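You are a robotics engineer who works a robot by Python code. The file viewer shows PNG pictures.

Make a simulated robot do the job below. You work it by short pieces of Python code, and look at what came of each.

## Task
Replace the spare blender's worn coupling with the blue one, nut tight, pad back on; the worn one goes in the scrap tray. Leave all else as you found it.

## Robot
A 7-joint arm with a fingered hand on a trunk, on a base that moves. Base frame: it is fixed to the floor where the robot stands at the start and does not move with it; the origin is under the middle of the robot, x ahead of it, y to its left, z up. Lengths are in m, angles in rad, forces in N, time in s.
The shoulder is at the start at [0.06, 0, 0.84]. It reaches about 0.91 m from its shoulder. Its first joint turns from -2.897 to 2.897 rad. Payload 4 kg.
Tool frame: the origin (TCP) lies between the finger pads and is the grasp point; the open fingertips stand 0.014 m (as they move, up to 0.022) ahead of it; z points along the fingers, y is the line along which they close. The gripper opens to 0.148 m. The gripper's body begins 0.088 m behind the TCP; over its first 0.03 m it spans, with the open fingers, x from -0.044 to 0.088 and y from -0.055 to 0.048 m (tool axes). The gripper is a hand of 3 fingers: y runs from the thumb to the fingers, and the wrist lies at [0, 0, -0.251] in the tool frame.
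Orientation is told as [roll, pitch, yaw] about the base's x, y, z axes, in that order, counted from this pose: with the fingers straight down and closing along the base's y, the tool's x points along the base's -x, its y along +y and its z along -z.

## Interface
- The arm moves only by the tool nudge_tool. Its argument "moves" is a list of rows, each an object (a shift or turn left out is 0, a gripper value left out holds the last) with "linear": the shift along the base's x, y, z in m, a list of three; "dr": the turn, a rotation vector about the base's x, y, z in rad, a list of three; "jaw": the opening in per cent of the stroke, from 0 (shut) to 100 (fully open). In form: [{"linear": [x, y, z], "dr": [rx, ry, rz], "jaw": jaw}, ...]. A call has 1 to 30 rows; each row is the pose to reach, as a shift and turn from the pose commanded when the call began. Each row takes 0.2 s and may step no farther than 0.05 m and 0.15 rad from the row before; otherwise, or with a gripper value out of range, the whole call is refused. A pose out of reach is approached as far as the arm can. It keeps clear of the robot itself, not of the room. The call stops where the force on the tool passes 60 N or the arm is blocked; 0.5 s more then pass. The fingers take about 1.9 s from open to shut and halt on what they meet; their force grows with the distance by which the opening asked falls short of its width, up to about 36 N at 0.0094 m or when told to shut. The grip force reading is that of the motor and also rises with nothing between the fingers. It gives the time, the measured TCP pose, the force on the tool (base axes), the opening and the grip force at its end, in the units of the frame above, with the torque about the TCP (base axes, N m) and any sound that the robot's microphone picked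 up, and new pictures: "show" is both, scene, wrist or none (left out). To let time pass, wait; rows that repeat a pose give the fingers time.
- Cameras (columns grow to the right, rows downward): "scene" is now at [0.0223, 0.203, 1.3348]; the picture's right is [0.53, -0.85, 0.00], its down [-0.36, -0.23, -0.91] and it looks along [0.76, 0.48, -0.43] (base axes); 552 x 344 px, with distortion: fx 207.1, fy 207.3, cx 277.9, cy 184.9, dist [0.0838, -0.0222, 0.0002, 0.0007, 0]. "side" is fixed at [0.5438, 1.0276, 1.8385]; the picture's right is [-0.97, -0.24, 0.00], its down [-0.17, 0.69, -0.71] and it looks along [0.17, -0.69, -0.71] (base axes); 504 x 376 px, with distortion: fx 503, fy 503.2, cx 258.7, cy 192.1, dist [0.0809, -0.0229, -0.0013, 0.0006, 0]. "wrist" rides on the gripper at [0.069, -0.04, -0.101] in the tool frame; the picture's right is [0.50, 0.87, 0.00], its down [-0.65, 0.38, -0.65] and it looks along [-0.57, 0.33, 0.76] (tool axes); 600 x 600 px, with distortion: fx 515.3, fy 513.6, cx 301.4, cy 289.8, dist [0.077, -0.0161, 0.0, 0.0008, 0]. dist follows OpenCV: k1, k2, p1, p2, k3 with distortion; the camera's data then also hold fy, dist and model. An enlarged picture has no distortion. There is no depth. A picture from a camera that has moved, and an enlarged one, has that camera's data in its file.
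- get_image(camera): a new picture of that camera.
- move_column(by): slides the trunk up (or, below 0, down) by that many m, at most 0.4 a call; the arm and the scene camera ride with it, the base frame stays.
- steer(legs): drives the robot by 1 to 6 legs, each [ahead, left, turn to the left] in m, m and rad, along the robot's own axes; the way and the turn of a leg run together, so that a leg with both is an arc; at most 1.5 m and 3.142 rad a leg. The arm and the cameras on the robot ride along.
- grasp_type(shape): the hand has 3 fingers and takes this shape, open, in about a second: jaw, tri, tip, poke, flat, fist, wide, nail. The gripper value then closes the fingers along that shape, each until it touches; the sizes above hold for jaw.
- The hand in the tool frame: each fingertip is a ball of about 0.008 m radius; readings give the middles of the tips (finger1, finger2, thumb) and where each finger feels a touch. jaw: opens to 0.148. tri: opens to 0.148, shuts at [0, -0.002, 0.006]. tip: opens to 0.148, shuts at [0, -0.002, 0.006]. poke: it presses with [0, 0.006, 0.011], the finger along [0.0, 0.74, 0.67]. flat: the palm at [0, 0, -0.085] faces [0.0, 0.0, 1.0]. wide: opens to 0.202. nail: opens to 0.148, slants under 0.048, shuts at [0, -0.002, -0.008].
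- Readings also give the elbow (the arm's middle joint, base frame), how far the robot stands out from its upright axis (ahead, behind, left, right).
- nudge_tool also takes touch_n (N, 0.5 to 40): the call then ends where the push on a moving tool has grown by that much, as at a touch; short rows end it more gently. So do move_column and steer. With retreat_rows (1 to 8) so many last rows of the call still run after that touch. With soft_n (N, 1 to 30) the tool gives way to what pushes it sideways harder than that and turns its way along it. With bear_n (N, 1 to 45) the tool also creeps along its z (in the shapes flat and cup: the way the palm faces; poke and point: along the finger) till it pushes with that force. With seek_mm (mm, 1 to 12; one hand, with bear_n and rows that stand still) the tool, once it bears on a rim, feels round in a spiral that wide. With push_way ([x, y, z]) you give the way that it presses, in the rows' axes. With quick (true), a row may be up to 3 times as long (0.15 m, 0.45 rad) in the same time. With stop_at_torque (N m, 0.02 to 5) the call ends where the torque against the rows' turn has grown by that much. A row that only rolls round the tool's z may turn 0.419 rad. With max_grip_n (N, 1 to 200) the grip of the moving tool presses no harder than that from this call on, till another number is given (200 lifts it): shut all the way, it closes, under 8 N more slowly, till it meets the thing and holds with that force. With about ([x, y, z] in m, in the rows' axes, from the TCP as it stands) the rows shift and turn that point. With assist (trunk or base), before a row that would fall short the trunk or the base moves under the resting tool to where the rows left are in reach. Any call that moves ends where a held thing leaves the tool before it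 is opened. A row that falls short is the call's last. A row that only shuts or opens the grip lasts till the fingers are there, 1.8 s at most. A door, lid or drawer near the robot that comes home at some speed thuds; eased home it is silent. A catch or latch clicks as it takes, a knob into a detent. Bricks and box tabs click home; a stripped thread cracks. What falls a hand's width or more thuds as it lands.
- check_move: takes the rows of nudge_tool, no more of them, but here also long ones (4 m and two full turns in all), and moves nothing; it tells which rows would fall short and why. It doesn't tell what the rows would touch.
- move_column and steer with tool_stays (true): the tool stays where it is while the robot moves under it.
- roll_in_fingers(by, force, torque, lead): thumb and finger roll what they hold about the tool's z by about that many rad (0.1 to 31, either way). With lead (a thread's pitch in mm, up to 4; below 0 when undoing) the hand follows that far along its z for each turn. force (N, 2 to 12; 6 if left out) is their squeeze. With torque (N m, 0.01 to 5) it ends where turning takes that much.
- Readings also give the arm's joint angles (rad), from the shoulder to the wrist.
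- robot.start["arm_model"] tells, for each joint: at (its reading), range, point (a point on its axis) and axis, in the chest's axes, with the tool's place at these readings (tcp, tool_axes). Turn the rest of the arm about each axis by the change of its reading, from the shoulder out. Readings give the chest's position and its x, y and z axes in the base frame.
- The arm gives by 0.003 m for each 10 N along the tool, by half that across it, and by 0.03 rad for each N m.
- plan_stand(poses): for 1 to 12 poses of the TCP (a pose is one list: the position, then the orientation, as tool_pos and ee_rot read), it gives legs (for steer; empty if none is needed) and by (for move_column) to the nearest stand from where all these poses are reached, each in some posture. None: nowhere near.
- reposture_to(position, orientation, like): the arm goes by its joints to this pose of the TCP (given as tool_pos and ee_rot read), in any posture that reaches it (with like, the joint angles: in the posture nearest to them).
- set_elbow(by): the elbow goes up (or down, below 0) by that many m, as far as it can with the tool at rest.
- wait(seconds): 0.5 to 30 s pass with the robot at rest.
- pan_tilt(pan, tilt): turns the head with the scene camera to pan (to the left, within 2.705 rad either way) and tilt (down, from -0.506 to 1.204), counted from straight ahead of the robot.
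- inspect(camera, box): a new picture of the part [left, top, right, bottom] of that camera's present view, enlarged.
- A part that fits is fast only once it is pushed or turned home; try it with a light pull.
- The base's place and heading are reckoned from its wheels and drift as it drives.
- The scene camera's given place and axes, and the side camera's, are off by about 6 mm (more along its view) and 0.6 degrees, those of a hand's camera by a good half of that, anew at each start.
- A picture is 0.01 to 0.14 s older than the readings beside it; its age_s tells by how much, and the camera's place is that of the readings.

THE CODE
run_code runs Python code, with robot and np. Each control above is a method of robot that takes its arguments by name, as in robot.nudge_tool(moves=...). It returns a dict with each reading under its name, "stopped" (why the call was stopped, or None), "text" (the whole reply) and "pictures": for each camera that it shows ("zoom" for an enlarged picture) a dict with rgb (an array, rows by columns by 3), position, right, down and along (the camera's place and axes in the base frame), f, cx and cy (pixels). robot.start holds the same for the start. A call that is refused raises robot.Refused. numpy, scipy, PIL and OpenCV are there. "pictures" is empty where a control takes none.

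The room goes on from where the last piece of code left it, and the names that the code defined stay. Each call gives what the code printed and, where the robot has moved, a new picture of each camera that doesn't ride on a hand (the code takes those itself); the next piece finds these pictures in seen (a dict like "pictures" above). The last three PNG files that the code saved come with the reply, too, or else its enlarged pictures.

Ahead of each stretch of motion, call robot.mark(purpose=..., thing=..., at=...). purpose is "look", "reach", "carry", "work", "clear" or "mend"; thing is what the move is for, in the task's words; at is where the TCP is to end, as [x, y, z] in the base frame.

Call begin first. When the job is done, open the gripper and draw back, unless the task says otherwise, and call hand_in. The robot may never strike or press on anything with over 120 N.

Request:
begin()

```text
The code runs in /workdir/runs/start0.
time_s: 0.0
tool_pos: [0.377, 0.0161, 1.0958]
ee_rot: [0.0, -0.001, 0.0]
wrist_force: [-0.4, 0.2, -0.9]
moment: [-0.01, -0.01, 0.01]
grip_width: 0.148
grasp_force: 0.0
shape: jaw
fingertips: [[0.0713, 0.0407, 0.0057], [-0.0714, 0.0396, 0.0065], [-0.0004, -0.0816, 0.0059]]
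joint angles: [-0.049, 0.01, 0.003, 1.121, 0.0, 2.011, -1.518]
elbow: [0.1006, 0.0018, 1.1738]
trunk travel left (down, up): [-0.275, 0.315]
robot x, y, heading: [-0.0004, -0.0031, -0.003]
stands out: [0.46, 0.289, 0.329, 0.261]
chest position: [0.0004, 0.0001, 0.8403]
chest axes: [[1.0, 0.0, 0.0], [0.0, 1.0, -0.0001], [0.0, 0.0001, 1.0]]
head pan, tilt: [0.564, 0.44]
at 0 s; pictures: scene, side
```

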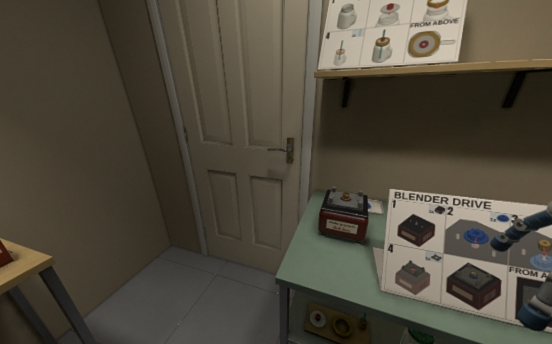

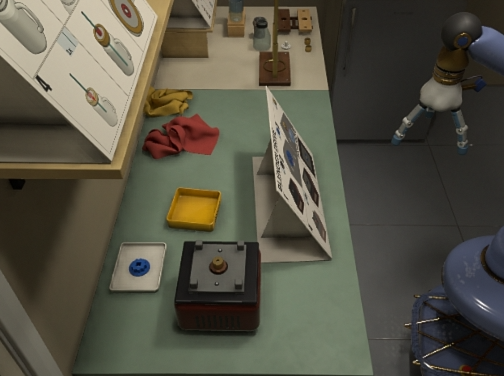

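```python
print(robot.start.keys())
for k,v in robot.start.items():
    if k not in('pictures',): print(k, v)
for k,p in robot.start['pictures'].items():
    print(k,{a:b for a,b in p.items() if a!='rgb'})
r=robot.inspect(camera='scene',box=[370,170,552,344])
r=robot.inspect(camera='side',box=[100,170,290,340])
r=robot.inspect(camera='scene',box=[300,170,400,260])
```

```text
dict_keys(['stopped', 'text', 'time_s', 'tool_pos', 'ee_rot', 'wrist_force', 'moment', 'grip_width', 'grasp_force', 'shape', 'fingertips', 'joint angles', 'elbow', 'trunk travel left (down, up)', 'robot x, y, heading', 'stands out', 'chest position', 'chest axes', 'head pan, tilt', 'pictures', 'arm_model'])
stopped None
text time_s: 0.0
tool_pos: [0.377, 0.0161, 1.0958]
ee_rot: [0.0, -0.001, 0.0]
wrist_force: [-0.4, 0.2, -0.9]
moment: [-0.01, -0.01, 0.01]
grip_width: 0.148
grasp_force: 0.0
shape: jaw
fingertips: [[0.0713, 0.0407, 0.0057], [-0.0714, 0.0396, 0.0065], [-0.0004, -0.0816, 0.0059]]
joint angles: [-0.049, 0.01, 0.003, 1.121, 0.0, 2.011, -1.518]
elbow: [0.1006, 0.0018, 1.1738]
trunk travel left (down, up): [-0.275, 0.315]
robot x, y, heading: [-0.0004, -0.0031, -0.003]
stands out: [0.46, 0.289, 0.329, 0.261]
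chest position: [0.0004, 0.0001, 0.8403]
chest axes: [[1.0, 0.0, 0.0], [0.0, 1.0, -0.0001], [0.0, 0.0001, 1.0]]
head pan, tilt: [0.564, 0.44]
time_s 0.0
tool_pos [0.377, 0.0161, 1.0958]
ee_rot [0.0, -0.001, 0.0]
wrist_force [-0.4, 0.2, -0.9]
moment [-0.01, -0.01, 0.01]
grip_width 0.148
grasp_force 0.0
shape jaw
fingertips [[0.0713, 0.0407, 0.0057], [-0.0714, 0.0396, 0.0065], [-0.0004, -0.0816, 0.0059]]
joint angles [-0.049, 0.01, 0.003, 1.121, 0.0, 2.011, -1.518]
elbow [0.1006, 0.0018, 1.1738]
trunk travel left (down, up) [-0.275, 0.315]
robot x, y, heading [-0.0004, -0.0031, -0.003]
stands out [0.46, 0.289, 0.329, 0.261]
chest position [0.0004, 0.0001, 0.8403]
chest axes [[1.0, 0.0, 0.0], [0.0, 1.0, -0.0001], [0.0, 0.0001, 1.0]]
head pan, tilt [0.564, 0.44]
arm_model {'at': [-0.04887, 0.01065, 0.00279, 1.12033, -0.00017, 2.00992, -1.51913], 'range': [[-2.86234, 2.86234], [-1.46608, 2.05949], [-2.56563, 2.56563], [0.03491, 2.56563], [-2.86234, 2.86234], [-2.00713, 2.00713], [-3.00197, 3.00197]], 'point': [[0.06, 0.0, -0.1617], [0.06, -0.0001, 0.0002], [0.0611, 0.0, 0.1012], [0.1, 0.002, 0.3364], [0.178, 0.006, 0.4135], [0.3767, 0.0163, 0.5072], [0.3768, 0.0163, 0.4372]], 'axis': [[0.0, 0.0001, -1.0], [-0.0489, 0.9988, 0.0001], [0.0106, 0.0005, 0.9999], [-0.0517, 0.9987, 0.0001], [0.9036, 0.0467, 0.4259], [-0.0516, 0.9987, 0.0], [0.0008, 0.0, -1.0]], 'slides': [False, False, False, False, False, False, False], 'tcp': [0.3769, 0.0163, 0.2565], 'tool_axes': [[-1.0, 0.0001, -0.0008], [0.0001, 1.0, 0.0], [0.0008, 0.0, -1.0]]}
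scene {'position': array([0.0223, 0.203 , 1.3348]), 'right': array([ 5.344e-01, -8.452e-01,  1.000e-04]), 'down': array([-0.3596, -0.2274, -0.905 ]), 'along': array([ 0.7649,  0.4836, -0.4255]), 'f': 207.1, 'cx': 277.9, 'cy': 184.9, 'fy': 207.3, 'dist': array([ 0.0838, -0.0222,  0.0002,  0.0007,  0.    ]), 'model': 'radial', 'age_s': 0.036}
wrist {'position': array([ 0.3077, -0.0217,  1.1965]), 'right': array([-0.4988,  0.8667, -0.001 ]), 'down': array([0.6548, 0.3775, 0.6548]), 'along': array([ 0.5678,  0.326 , -0.7559]), 'f': 515.3, 'cx': 301.4, 'cy': 289.8, 'fy': 513.6, 'dist': array([ 0.077 , -0.0161,  0.    ,  0.0008,  0.    ]), 'model': 'radial', 'age_s': 0.031}
side {'position': array([0.5438, 1.0276, 1.8385]), 'right': array([-0.9712, -0.2384,  0.    ]), 'down': array([-0.1682,  0.6852, -0.7087]), 'along': array([ 0.169 , -0.6883, -0.7055]), 'f': 503.0, 'cx': 258.7, 'cy': 192.1, 'fy': 503.2, 'dist': array([ 0.0809, -0.0229, -0.0013,  0.0006,  0.    ]), 'model': 'radial', 'age_s': 0.048}
at 0 s; pictures: 002_zoom.png, 003_zoom.png, 004_zoom.png
```

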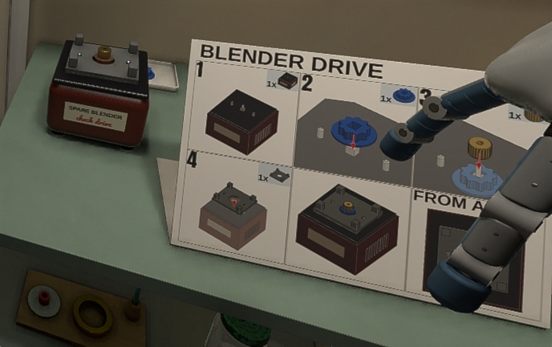

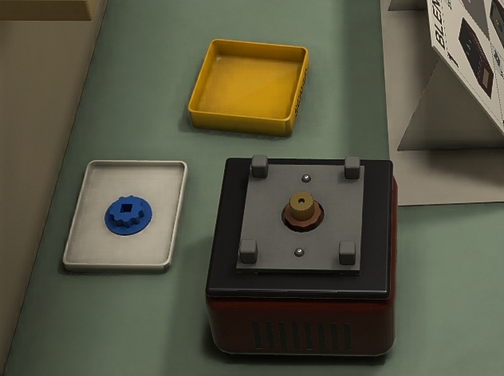

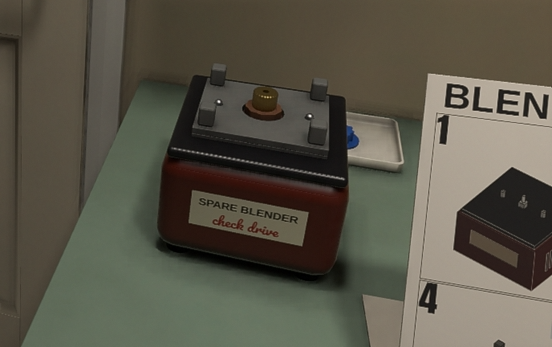

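```python
from PIL import Image
import cv2
def save(p,name,scale=1):
    im=Image.fromarray(p['rgb'].astype(np.uint8))
    if scale!=1: im=im.resize((int(im.width*scale),int(im.height*scale)),Image.LANCZOS)
    im.save(name)
r=robot.get_image(camera='wrist'); save(r['pictures']['wrist'],'w0.png',1.5)
r=robot.inspect(camera='scene',box=[430,195,552,280]); save(r['pictures']['zoom'],'z1.png',2)
r=robot.inspect(camera='side',box=[180,232,264,300]); save(r['pictures']['zoom'],'z2.png',2)
```

```text
at 0 s; pictures: w0.png, z1.png, z2.png
```

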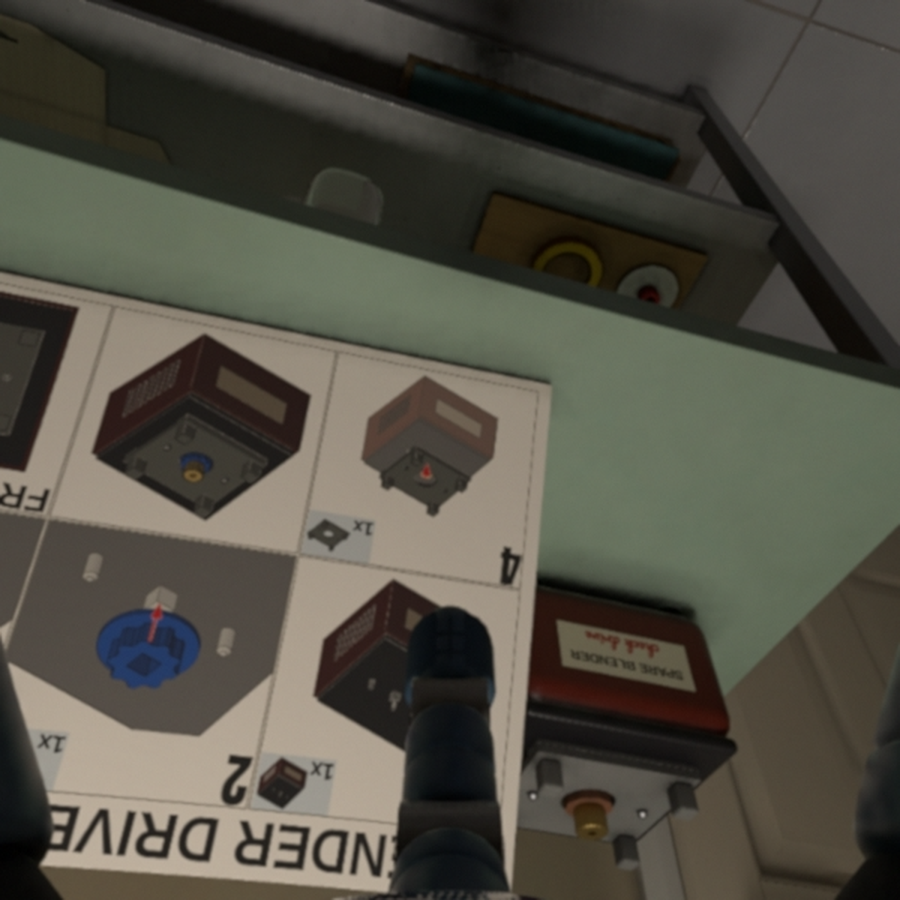

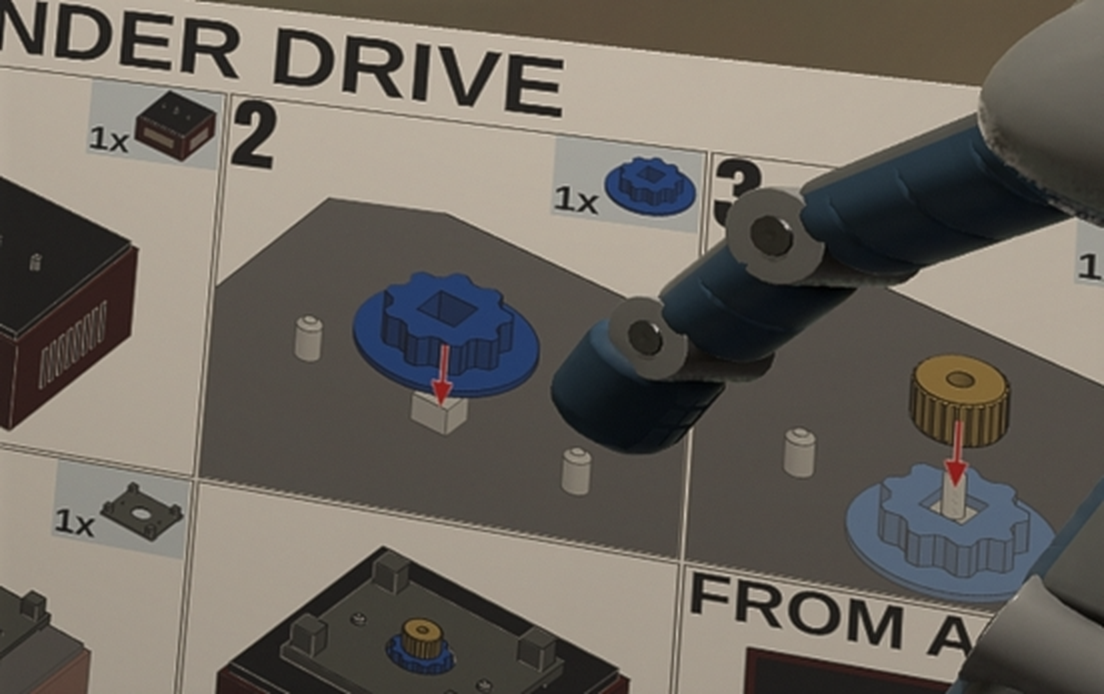

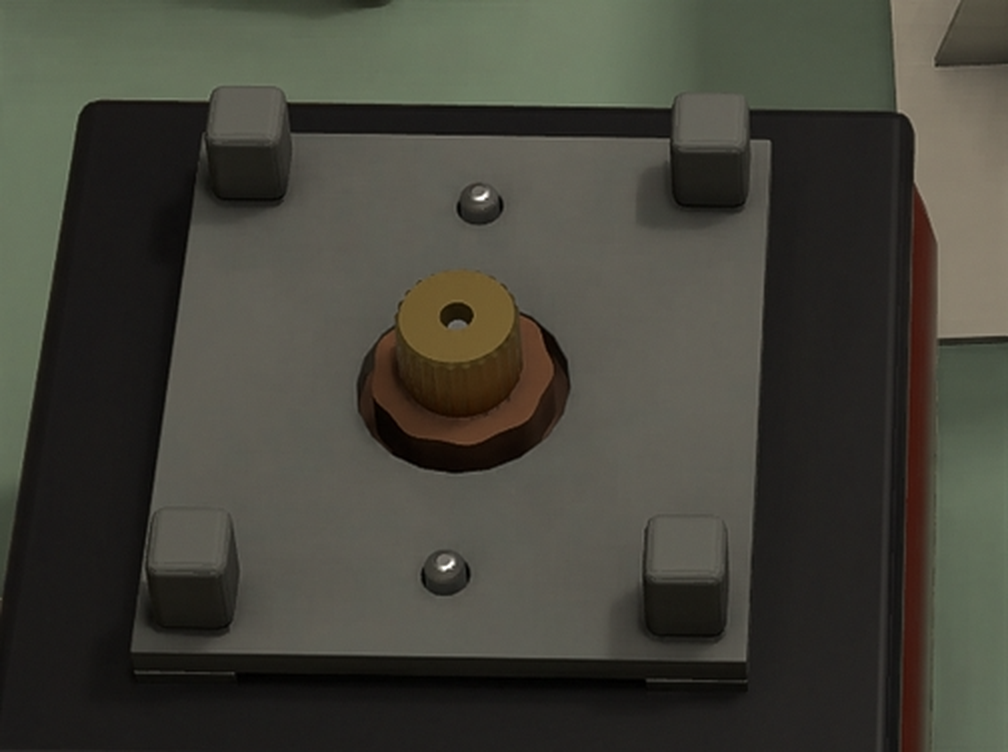

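```python
r=robot.inspect(camera='side',box=[240,85,350,270]); save(r['pictures']['zoom'],'z1.png',2)
r=robot.inspect(camera='side',box=[150,175,240,242]); save(r['pictures']['zoom'],'z2.png',2)
r=robot.inspect(camera='side',box=[100,236,184,299]); save(r['pictures']['zoom'],'z3.png',2)
print({a:b for a,b in r['pictures']['zoom'].items() if a!='rgb'})
```

```text
{'position': array([0.5438, 1.0276, 1.8385]), 'right': array([-0.9712, -0.2384,  0.    ]), 'down': array([-0.1682,  0.6852, -0.7087]), 'along': array([ 0.169 , -0.6883, -0.7055]), 'f': 3016.4, 'cx': 947.4, 'cy': -261.8, 'age_s': 0.048}
at 0 s; pictures: z1.png, z2.png, z3.png
```

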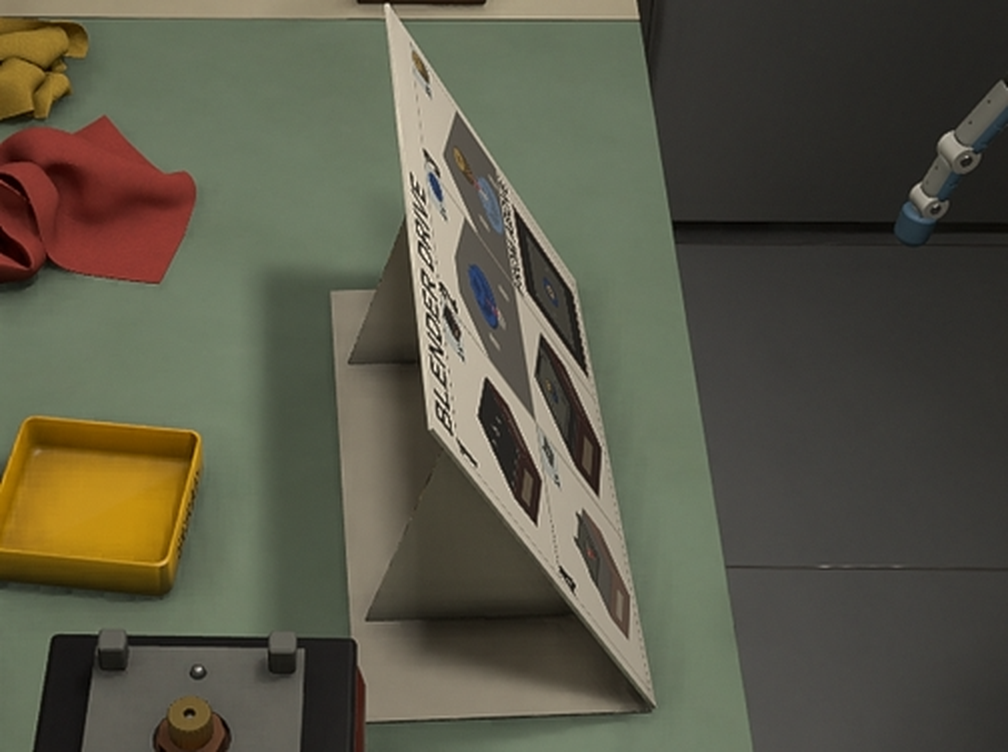

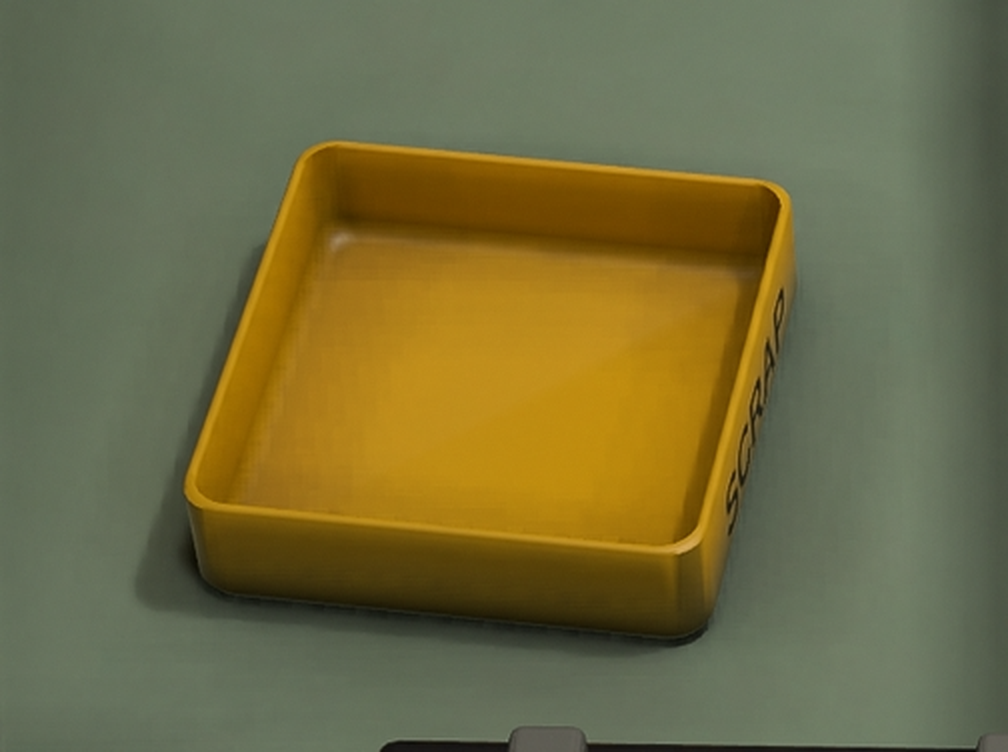

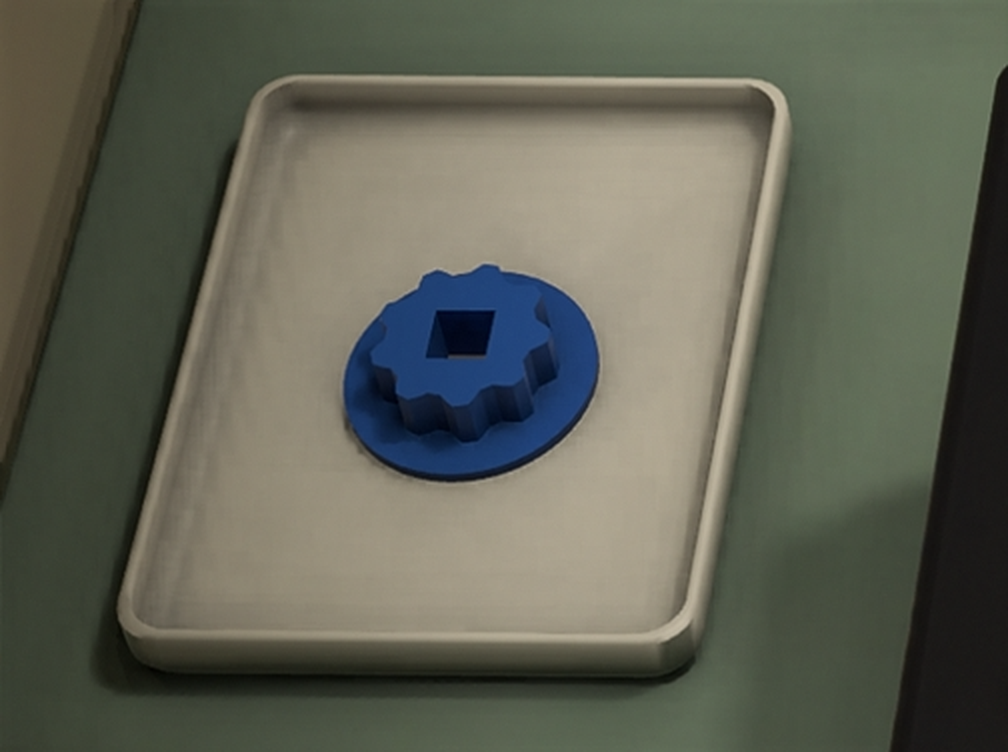

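```python
def ray(p,u,v):
    f=p['f']; fy=p.get('fy',f)
    if 'dist' in p and p['dist'] is not None:
        K=np.array([[f,0,p['cx']],[0,fy,p['cy']],[0,0,1.]])
        x,y=cv2.undistortPoints(np.array([[[u,v]]],float),K,np.array(p['dist'],float))[0,0]
    else:
        x,y=(u-p['cx'])/f,(v-p['cy'])/fy
    d=np.array(p['along'])+x*np.array(p['right'])+y*np.array(p['down'])
    return np.array(p['position'],float),d/np.linalg.norm(d)
def proj(p,X):
    X=np.asarray(X,float)-np.array(p['position'])
    z=X@np.array(p['along']); x=X@np.array(p['right'])/z; y=X@np.array(p['down'])/z
    f=p['f']; fy=p.get('fy',f)
    if 'dist' in p and p['dist'] is not None:
        k1,k2,p1,p2,k3=p['dist']; r2=x*x+y*y; s=1+k1*r2+k2*r2*r2+k3*r2**3
        x,y=x*s+2*p1*x*y+p2*(r2+2*x*x), y*s+p1*(r2+2*y*y)+2*p2*x*y
    return np.stack([f*x+p['cx'],fy*y+p['cy']],-1)
def onz(p,u,v,z):
    o,d=ray(p,u,v); return o+d*(z-o[2])/d[2]
def tri(rays):
    A=np.zeros((3,3));b=np.zeros(3)
    for o,d in rays:
        M=np.eye(3)-np.outer(d,d);A+=M;b+=M@o
    X=np.linalg.solve(A,b)
    return X,[float(np.linalg.norm(np.cross(X-o,d))) for o,d in rays]
def zoom(cam,box,name=None,scale=2):
    p=robot.inspect(camera=cam,box=[int(b) for b in box])['pictures']['zoom']
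    if name: save(p,name,scale)
    return p
np.set_printoptions(precision=4,suppress=True)
A=zoom('side',[180,232,264,300],'z1.png')
B=zoom('scene',[316,180,378,219],'z2.png')
C=zoom('wrist',[335,470,505,600],'z3.png')
for p in (A,B,C): print(p['rgb'].shape,{a:b for a,b in p.items() if a!='rgb'})
```

```text
(376, 504, 3) {'position': array([0.5438, 1.0276, 1.8385]), 'right': array([-0.9712, -0.2384,  0.    ]), 'down': array([-0.1682,  0.6852, -0.7087]), 'along': array([ 0.169 , -0.6883, -0.7055]), 'f': 2797.1, 'cx': 455.6, 'cy': -221.7, 'age_s': 0.048}
(347, 552, 3) {'position': array([0.0223, 0.203 , 1.3348]), 'right': array([ 0.5344, -0.8452,  0.0001]), 'down': array([-0.3596, -0.2274, -0.905 ]), 'along': array([ 0.7649,  0.4836, -0.4255]), 'f': 1851.1, 'cx': -332.3, 'cy': 43.9, 'age_s': 0.036}
(600, 600, 3) {'position': array([ 0.3077, -0.0217,  1.1965]), 'right': array([-0.4988,  0.8667, -0.001 ]), 'down': array([0.6548, 0.3775, 0.6548]), 'along': array([ 0.5678,  0.326 , -0.7559]), 'f': 1852.9, 'cx': -117.3, 'cy': -502.2, 'age_s': 0.031}
at 0 s; pictures: z1.png, z2.png, z3.png
```

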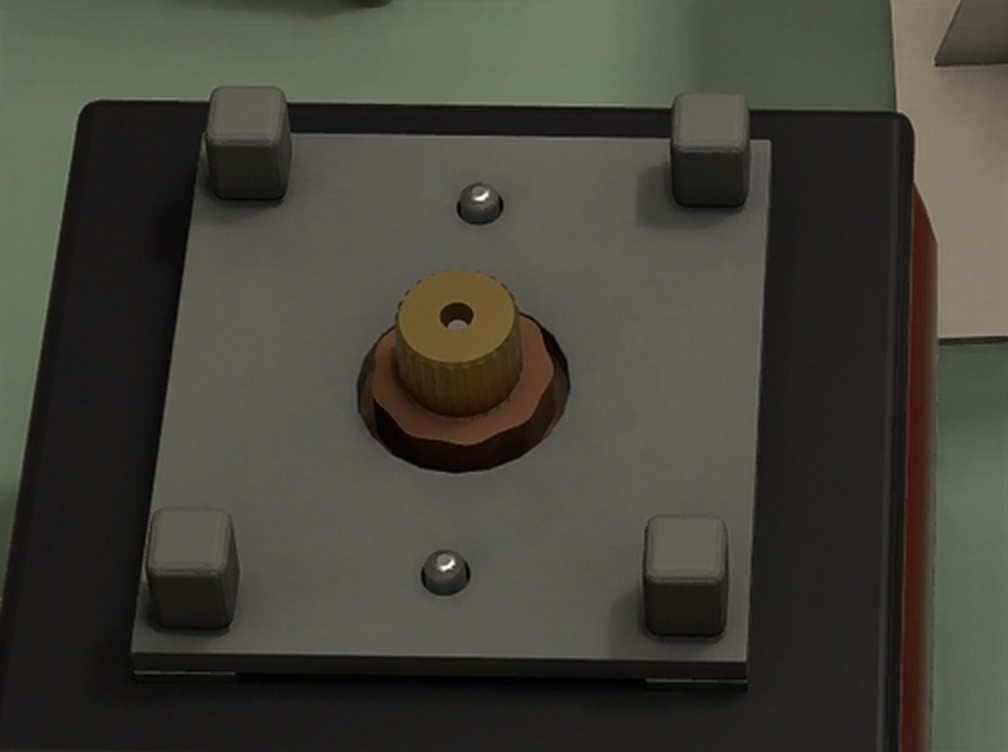

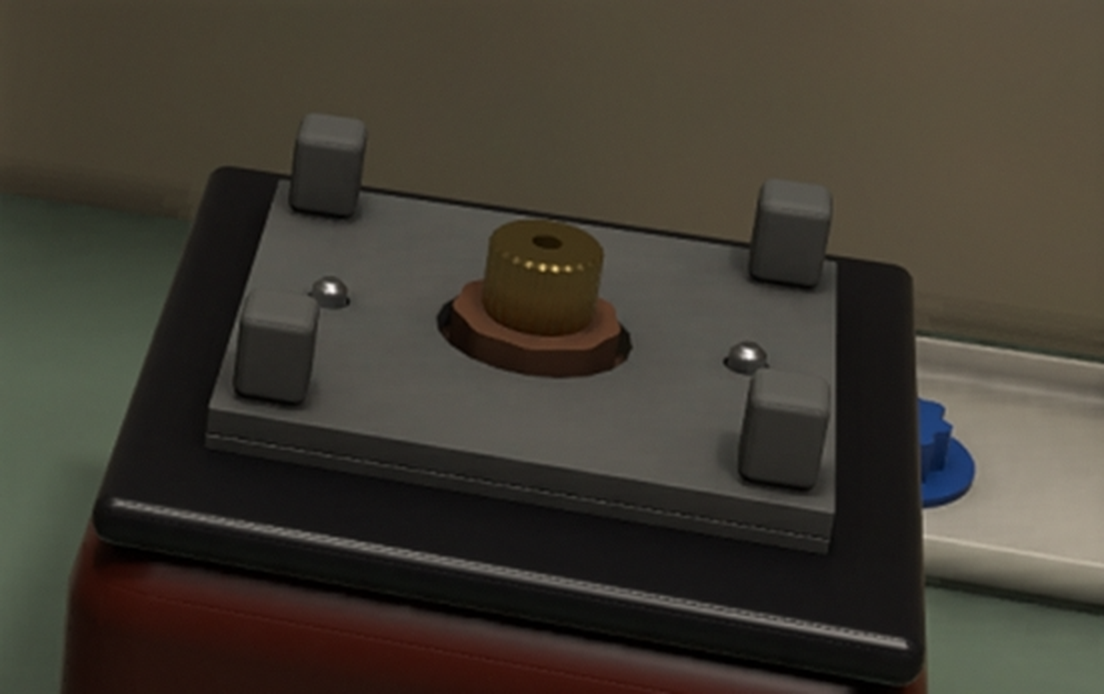

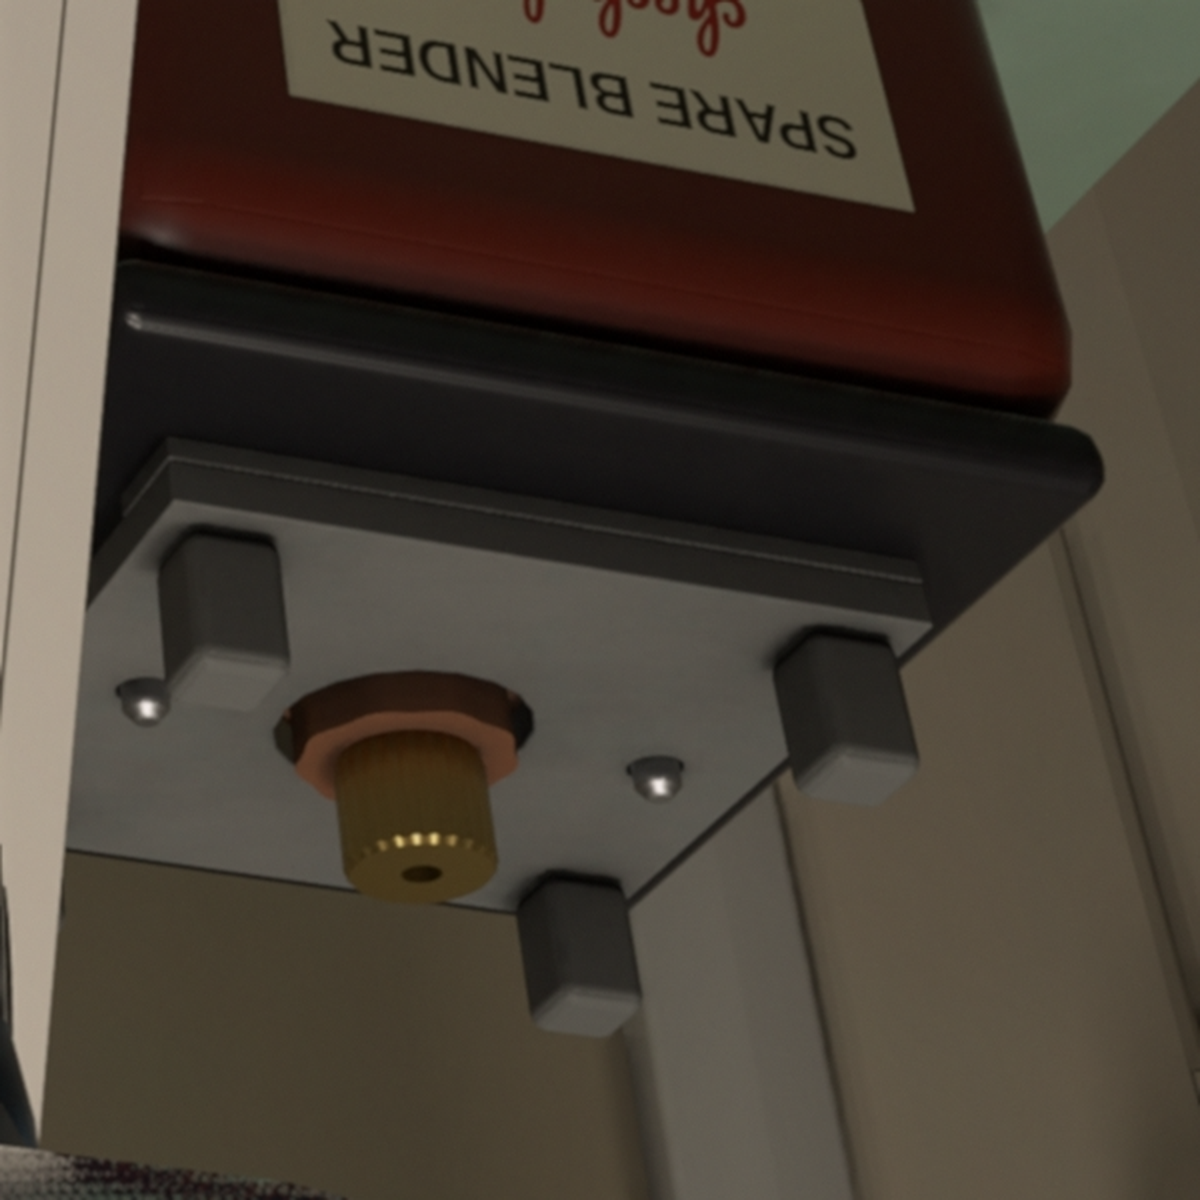

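```python
def R2(p,u,v,s=2): return ray(p,(u+.5)/s-.5,(v+.5)/s-.5)
pts={'nut':[(457,315),(547,242),(421,873)],
'pinL':[(446,561),(329,284),(659,793)],
'pinR':[(481,192),(747,350),(147,715)],
'cFL':[(746,661),(208,407),(932,623)],
'cFR':[(771,141),(833,513),(174,500)],
'cBL':[(131,652),(279,181),None],
'cBR':[(202,132),(837,260),None],
'pFL':[(685,545),(279,307),(857,776)],
'pFR':[(710,120),(788,389),(228,681)],
'pBL':[(190,537),(331,127),(586,1011)],
'pBR':[(246,113),(795,195),None]}
P={}
for k,v in pts.items():
    X,e=tri([R2(p,*q) for p,q in zip((A,B,C),v) if q]); P[k]=X
    print(k,X,np.round(e,4))
print(np.linalg.norm(P['cFL']-P['cFR']),np.linalg.norm(P['cFL']-P['cBL']),np.linalg.norm(P['pinL']-P['pinR']))
for a,b in (('cFL','cFR'),('cBL','cBR'),('pinL','pinR')):
    d=P[a]-P[b]; print(np.degrees(np.arctan2(d[1],d[0]))-90)
S=robot.start['pictures']['side']; Sc=robot.start['pictures']['scene']
save(S,'s.png',2.5); save(Sc,'c.png',2.5)
```

```text
nut [0.7969 0.3768 0.9421] [0.0053 0.0089 0.0044]
pinL [0.7867 0.4219 0.9233] [0.0052 0.0087 0.0043]
pinR [0.8065 0.3318 0.9232] [0.0049 0.0086 0.0044]
cFL [0.724  0.4276 0.919 ] [0.0052 0.0086 0.0043]
cFR [0.752  0.3006 0.9188] [0.005  0.0086 0.0045]
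cBL [0.8454 0.451  0.9156] [0.007 0.007]
cBR [0.874  0.3232 0.9163] [0.0071 0.0071]
pFL [0.7382 0.4184 0.94  ] [0.005  0.0085 0.0043]
pFR [0.7611 0.3149 0.9399] [0.0049 0.0084 0.0043]
pBL [0.8324 0.4391 0.9401] [0.0055 0.0091 0.0043]
pBR [0.859  0.3327 0.9377] [0.0068 0.0068]
0.130016942868548 0.12365118822201734 0.09226835820218457
12.438223675919957
12.621312866089212
12.403304135569329
at 0 s; pictures: s.png, c.png
```

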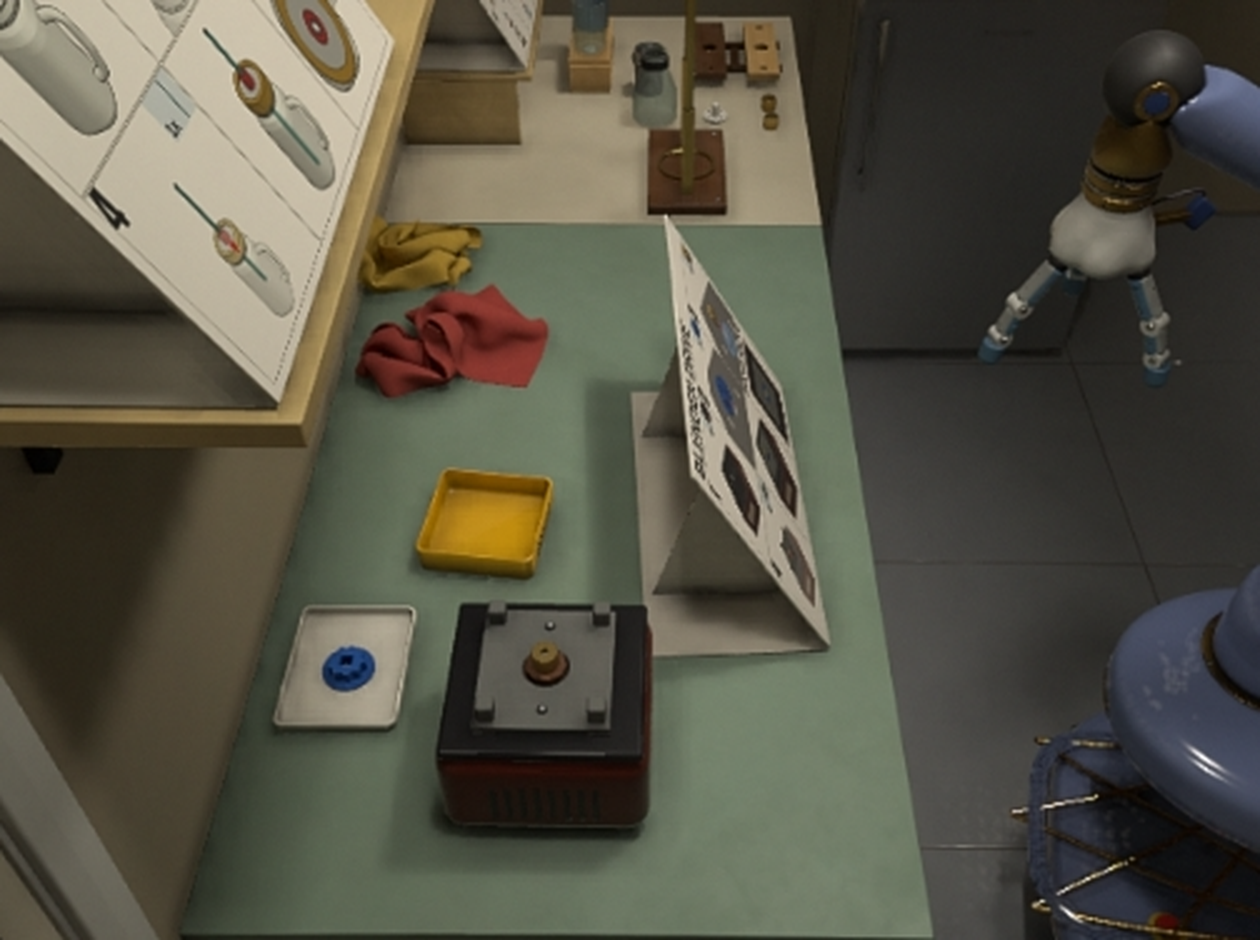

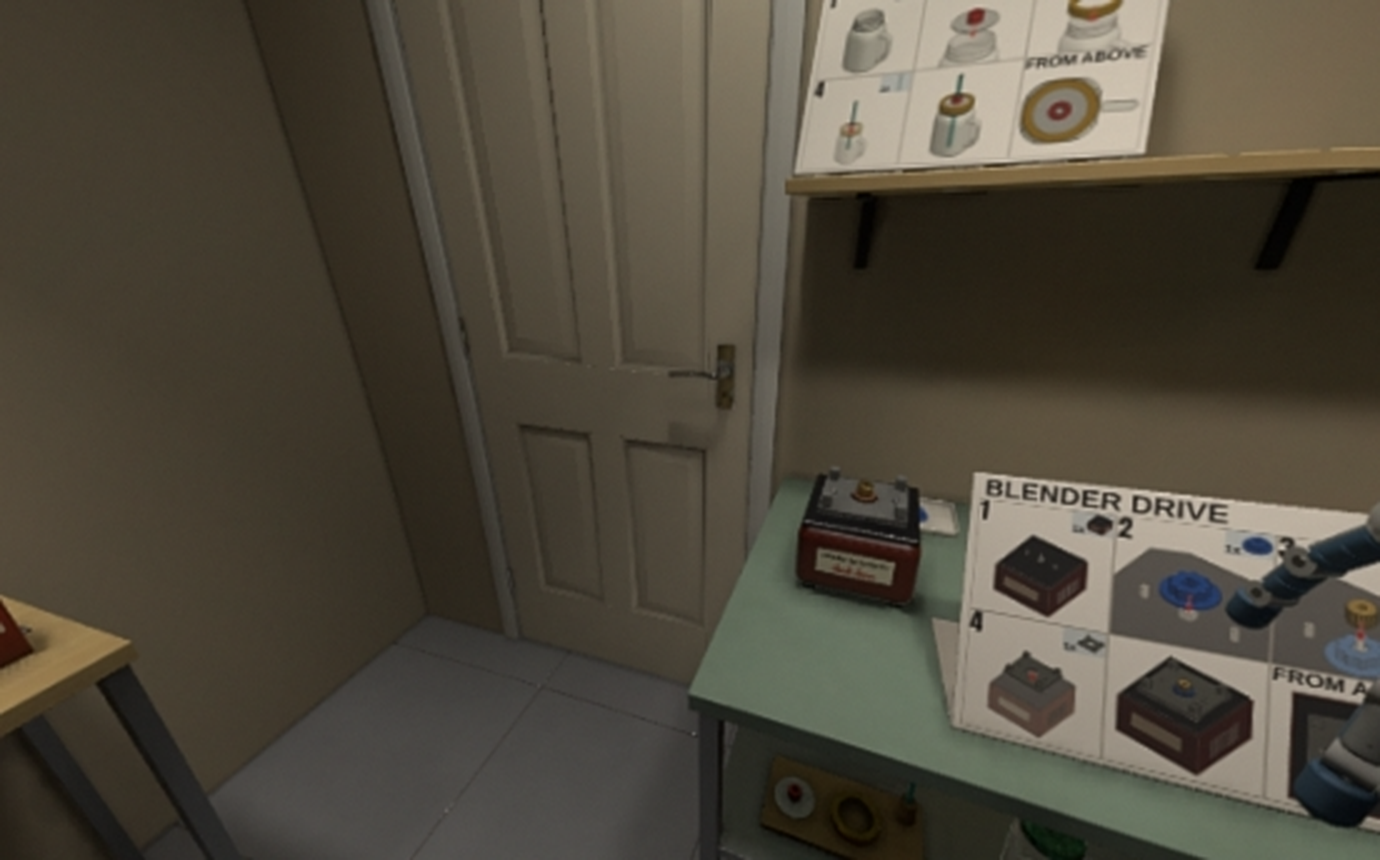

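```python
W=robot.start['pictures']['wrist']
def T2(a,b): 
    return tri([R2(S,*a,2.5),R2(Sc,*b,2.5)])
print('card top-left',T2((691,476),(975,472)))
print('card bot-left',tri([R2(S,829,648,2.5),R2(Sc,951,726,2.5),R2(W,550,383,1.5)]))
print('shelf corner',T2((304,425),(786,181)))
def Z(p,u,v,z,s=2.5): return onz(p,(u+.5)/s-.5,(v+.5)/s-.5,z)
for z in (0.78,0.79,0.80):
    print(z,'bench FL',Z(S,932,936,z),Z(Sc,691,693,z),'BL',Z(S,183,936,z),Z(Sc,786,481,z))
z=0.79
print('bench front far',Z(S,820,225,z))
for n,q in {'white':[(304,606),(417,606),(396,724),(275,724)],'yellow':[(442,469),(553,478),(534,563),(417,552)],'blue':[(348,667)],'cardbase':[(631,393),(640,657),(829,648)]}.items():
    print(n,[Z(S,*a,z+(0.025 if n=='yellow' else 0.005)) for a in q])
print('card top right',Z(S,666,216,1.06))
print('shelf far',Z(S,432,0,1.37))
```

```text
card top-left (array([0.7004, 0.2285, 1.043 ]), [0.00557364549299265, 0.005573645492992791])
card bot-left (array([0.5517, 0.1887, 0.7824]), [0.0034624674732923496, 0.006875356732407031, 0.005463780450970381])
shelf corner (array([0.8504, 0.5708, 1.3748]), [0.0052584772195660035, 0.005258477219566132])
0.78 bench FL [0.4247 0.4792 0.78  ] [0.4298 0.4676 0.78  ] BL [1.0542 0.6317 0.78  ] [1.0492 0.6019 0.78  ]
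0.79 bench FL [0.4258 0.4844 0.79  ] [0.4225 0.4628 0.79  ] BL [1.0494 0.6355 0.79  ] [1.0307 0.5947 0.79  ]
0.8 bench FL [0.4269 0.4895 0.8   ] [0.4151 0.4581 0.8   ] BL [1.0446 0.6392 0.8   ] [1.0122 0.5875 0.8   ]
bench front far [ 0.6754 -0.5755  0.79  ]
white [array([1.1037, 0.2798, 0.795 ]), array([0.9875, 0.2517, 0.795 ]), array([0.9528, 0.3964, 0.795 ]), array([1.0673, 0.4236, 0.795 ])]
yellow [array([1.0257, 0.0669, 0.815 ]), array([0.8962, 0.0503, 0.815 ]), array([0.8783, 0.1805, 0.815 ]), array([1.0067, 0.1954, 0.815 ])]
blue [array([1.0262, 0.3434, 0.795 ])]
cardbase [array([ 0.8516, -0.1386,  0.795 ]), array([0.74  , 0.2609, 0.795 ]), array([0.5529, 0.2027, 0.795 ])]
card top right [ 0.8095 -0.1404  1.06  ]
shelf far [0.9677 0.0592 1.37  ]
at 0 s; pictures: none, as the robot has not moved
```

```python
th=np.radians(13.4); U=np.array([np.cos(th),np.sin(th),0]); V=np.array([-np.sin(th),np.cos(th),0])
def uv(X): return np.array([X@U,X@V,X[2]])
for n,q,z in [('room corner',(430,617),0),('door L',(512,638),0),('door mid',(690,682),0),('left wall',(215,795),0),('wood corner',(131,642),0.75),('wood corner',(131,642),0.9),('wood edge',(0,715),0.75),('wood edge2',(0,598),0.75),('handle',(670,374),1.0),('handle',(722,376),1.0)]:
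    X=Z(Sc,*q,z); print(n,X,uv(X))
for n,q,z in [('FL',(932,936),.78),('BL',(183,936),.78),('Ffar',(820,225),.78),('blue',(348,667),.787)]:
    X=Z(S,*q,z); print(n,X,uv(X))
for yaw in (0,-1.3):
    poses=[[0.797,0.377,0.93,0,0,yaw],[1.03,0.338,0.795,0,0,yaw],[0.955,0.115,0.81,0,0,yaw]]
    for ps in (poses[:1],poses[:2],poses):
        try: print(yaw,len(ps),robot.plan_stand(poses=ps)['text'])
        except Exception as e: print(e)
zoom('side',[380,200,504,376],'z1.png'); zoom('side',[385,60,490,160],'z2.png'); zoom('scene',[0,200,300,344],'z3.png');
```

```text
room corner [0.7853 1.8345 0.    ] [1.189  1.6025 0.    ]
door L [0.8673 1.4953 0.    ] [1.1903 1.2536 0.    ]
door mid [1.0358 0.8646 0.    ] [1.2079 0.601  0.    ]
left wall [0.1361 1.695  0.    ] [0.5252 1.6174 0.    ]
wood corner [0.1048 1.2407 0.75  ] [0.3894 1.1826 0.75  ]
wood corner [0.0836 0.9745 0.9   ] [0.3072 0.9286 0.9   ]
wood edge [-0.0228  1.2101  0.75  ] [0.2582 1.1825 0.75  ]
wood edge2 [0.0315 1.5503 0.75  ] [0.3899 1.5008 0.75  ]
handle [1.0129 0.9013 1.    ] [1.1942 0.642  1.    ]
handle [1.064  0.7878 1.    ] [1.2176 0.5198 1.    ]
FL [0.4247 0.4792 0.78  ] [0.5242 0.3677 0.78  ]
BL [1.0542 0.6317 0.78  ] [1.1719 0.3702 0.78  ]
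Ffar [ 0.6767 -0.5908  0.78  ] [ 0.5213 -0.7315  0.78  ]
blue [1.0299 0.3381 0.787 ] [1.0802 0.0902 0.787 ]
0 1 legs: [[0.225, 0.15, 0.0]]
by: 0.3
0 2 legs: [[0.675, 0.825, 0.0]]
by: 0.2
0 3 legs: None
by: None
-1.3 1 legs: [[0.225, 0.15, 0.0]]
by: 0.3
-1.3 2 legs: [[0.675, 0.825, 0.0]]
by: 0.2
-1.3 3 legs: None
by: None
at 0 s; pictures: scene, side, z1.png, z2.png, z3.png
```

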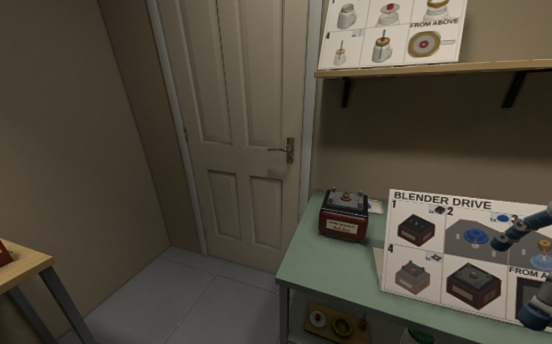

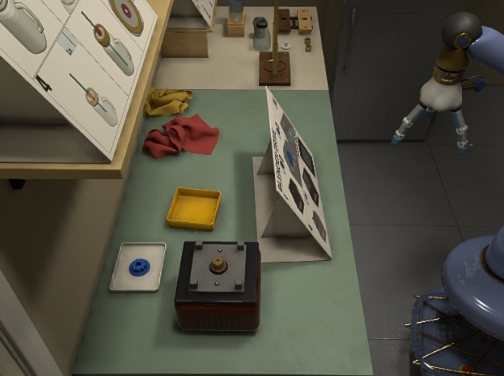

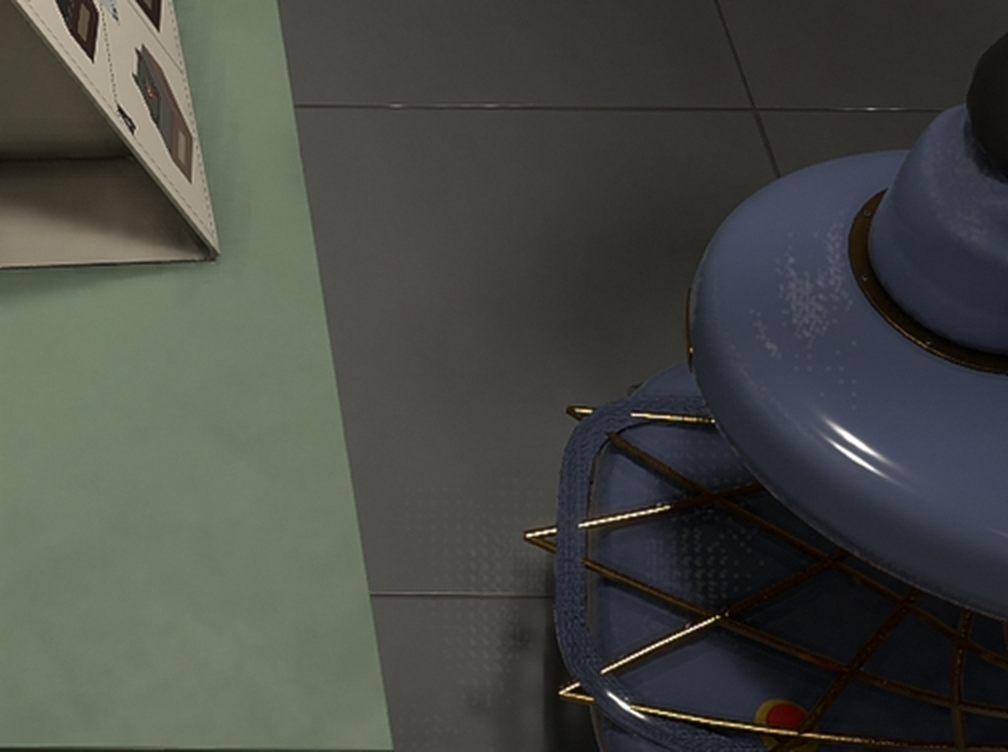

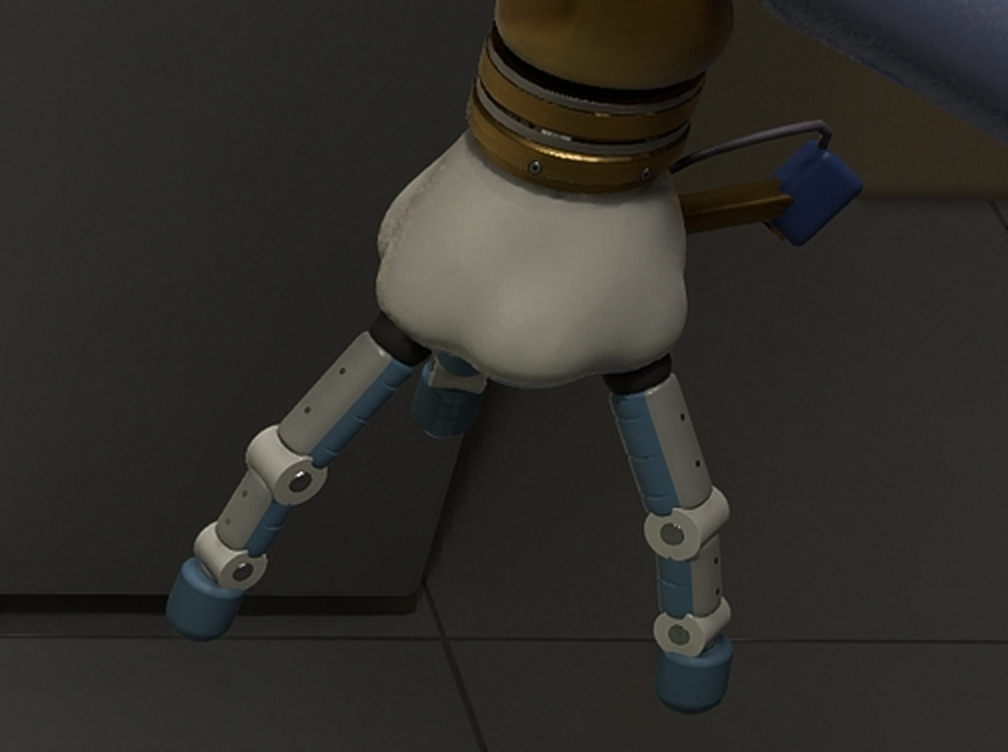

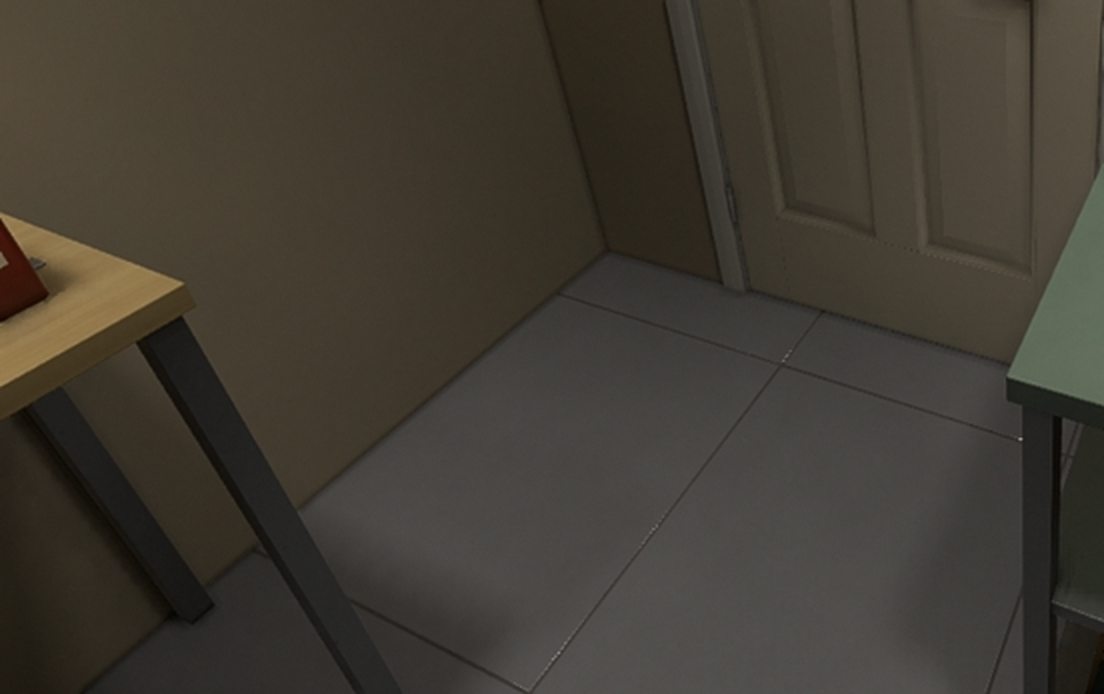

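```python
D=zoom('scene',[0,200,300,344])
for n,q in [('back leg foot a',(193,622)),('back leg foot b',(213,606))]:
    print(n,uv(Z(D,*q,0,2)))
for z in (0.7,0.75,0.8,0.85,0.9): print(z,uv(Z(D,183,283,z,2)),uv(Z(D,0,213,z,2)), 'legtop',uv(Z(D,183,316,z-0.03,2)))
from scipy.spatial.transform import Rotation as Rot
am=robot.start['arm_model']
q0=np.array(am['at']);PT=np.array(am['point']);AX=np.array(am['axis']);RNG=np.array(am['range'])
def fk(q):
    R=np.eye(3);t=np.zeros(3);pts=[]
    for i in range(7):
        pts.append(R@PT[i]+t)
        Ri=Rot.from_rotvec(AX[i]/np.linalg.norm(AX[i])*(q[i]-q0[i])).as_matrix()
        t=R@(PT[i]-Ri@PT[i])+t; R=R@Ri
    return R@np.array(am['tcp'])+t, R@np.array(am['tool_axes']).T, np.array(pts)
for q4 in (0.035,0.2,0.4,0.6,0.8,1.12):
    q=q0.copy();q[3]=q4
    p,R,pts=fk(q);print(q4,np.linalg.norm(pts[5]-pts[1]))
```

```text
back leg foot a [0.3492 1.5917 0.    ]
back leg foot b [0.3735 1.5893 0.    ]
0.7 [0.4164 1.2673 0.7   ] [0.4207 1.6198 0.7   ] legtop [0.4008 1.2586 0.67  ]
0.75 [0.389  1.1826 0.75  ] [0.393  1.5073 0.75  ] legtop [0.3758 1.1784 0.72  ]
0.8 [0.3616 1.098  0.8   ] [0.3653 1.3949 0.8   ] legtop [0.3509 1.0982 0.77  ]
0.85 [0.3342 1.0133 0.85  ] [0.3375 1.2825 0.85  ] legtop [0.3259 1.018  0.82  ]
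0.9 [0.3069 0.9286 0.9   ] [0.3098 1.17   0.9   ] legtop [0.3009 0.9378 0.87  ]
0.035 0.6612074454232489
0.2 0.66402694724011
0.4 0.6613915948691798
0.6 0.652150453983741
0.8 0.6363959726632018
1.12 0.5980583639257747
at 0 s; pictures: 024_zoom.png
```

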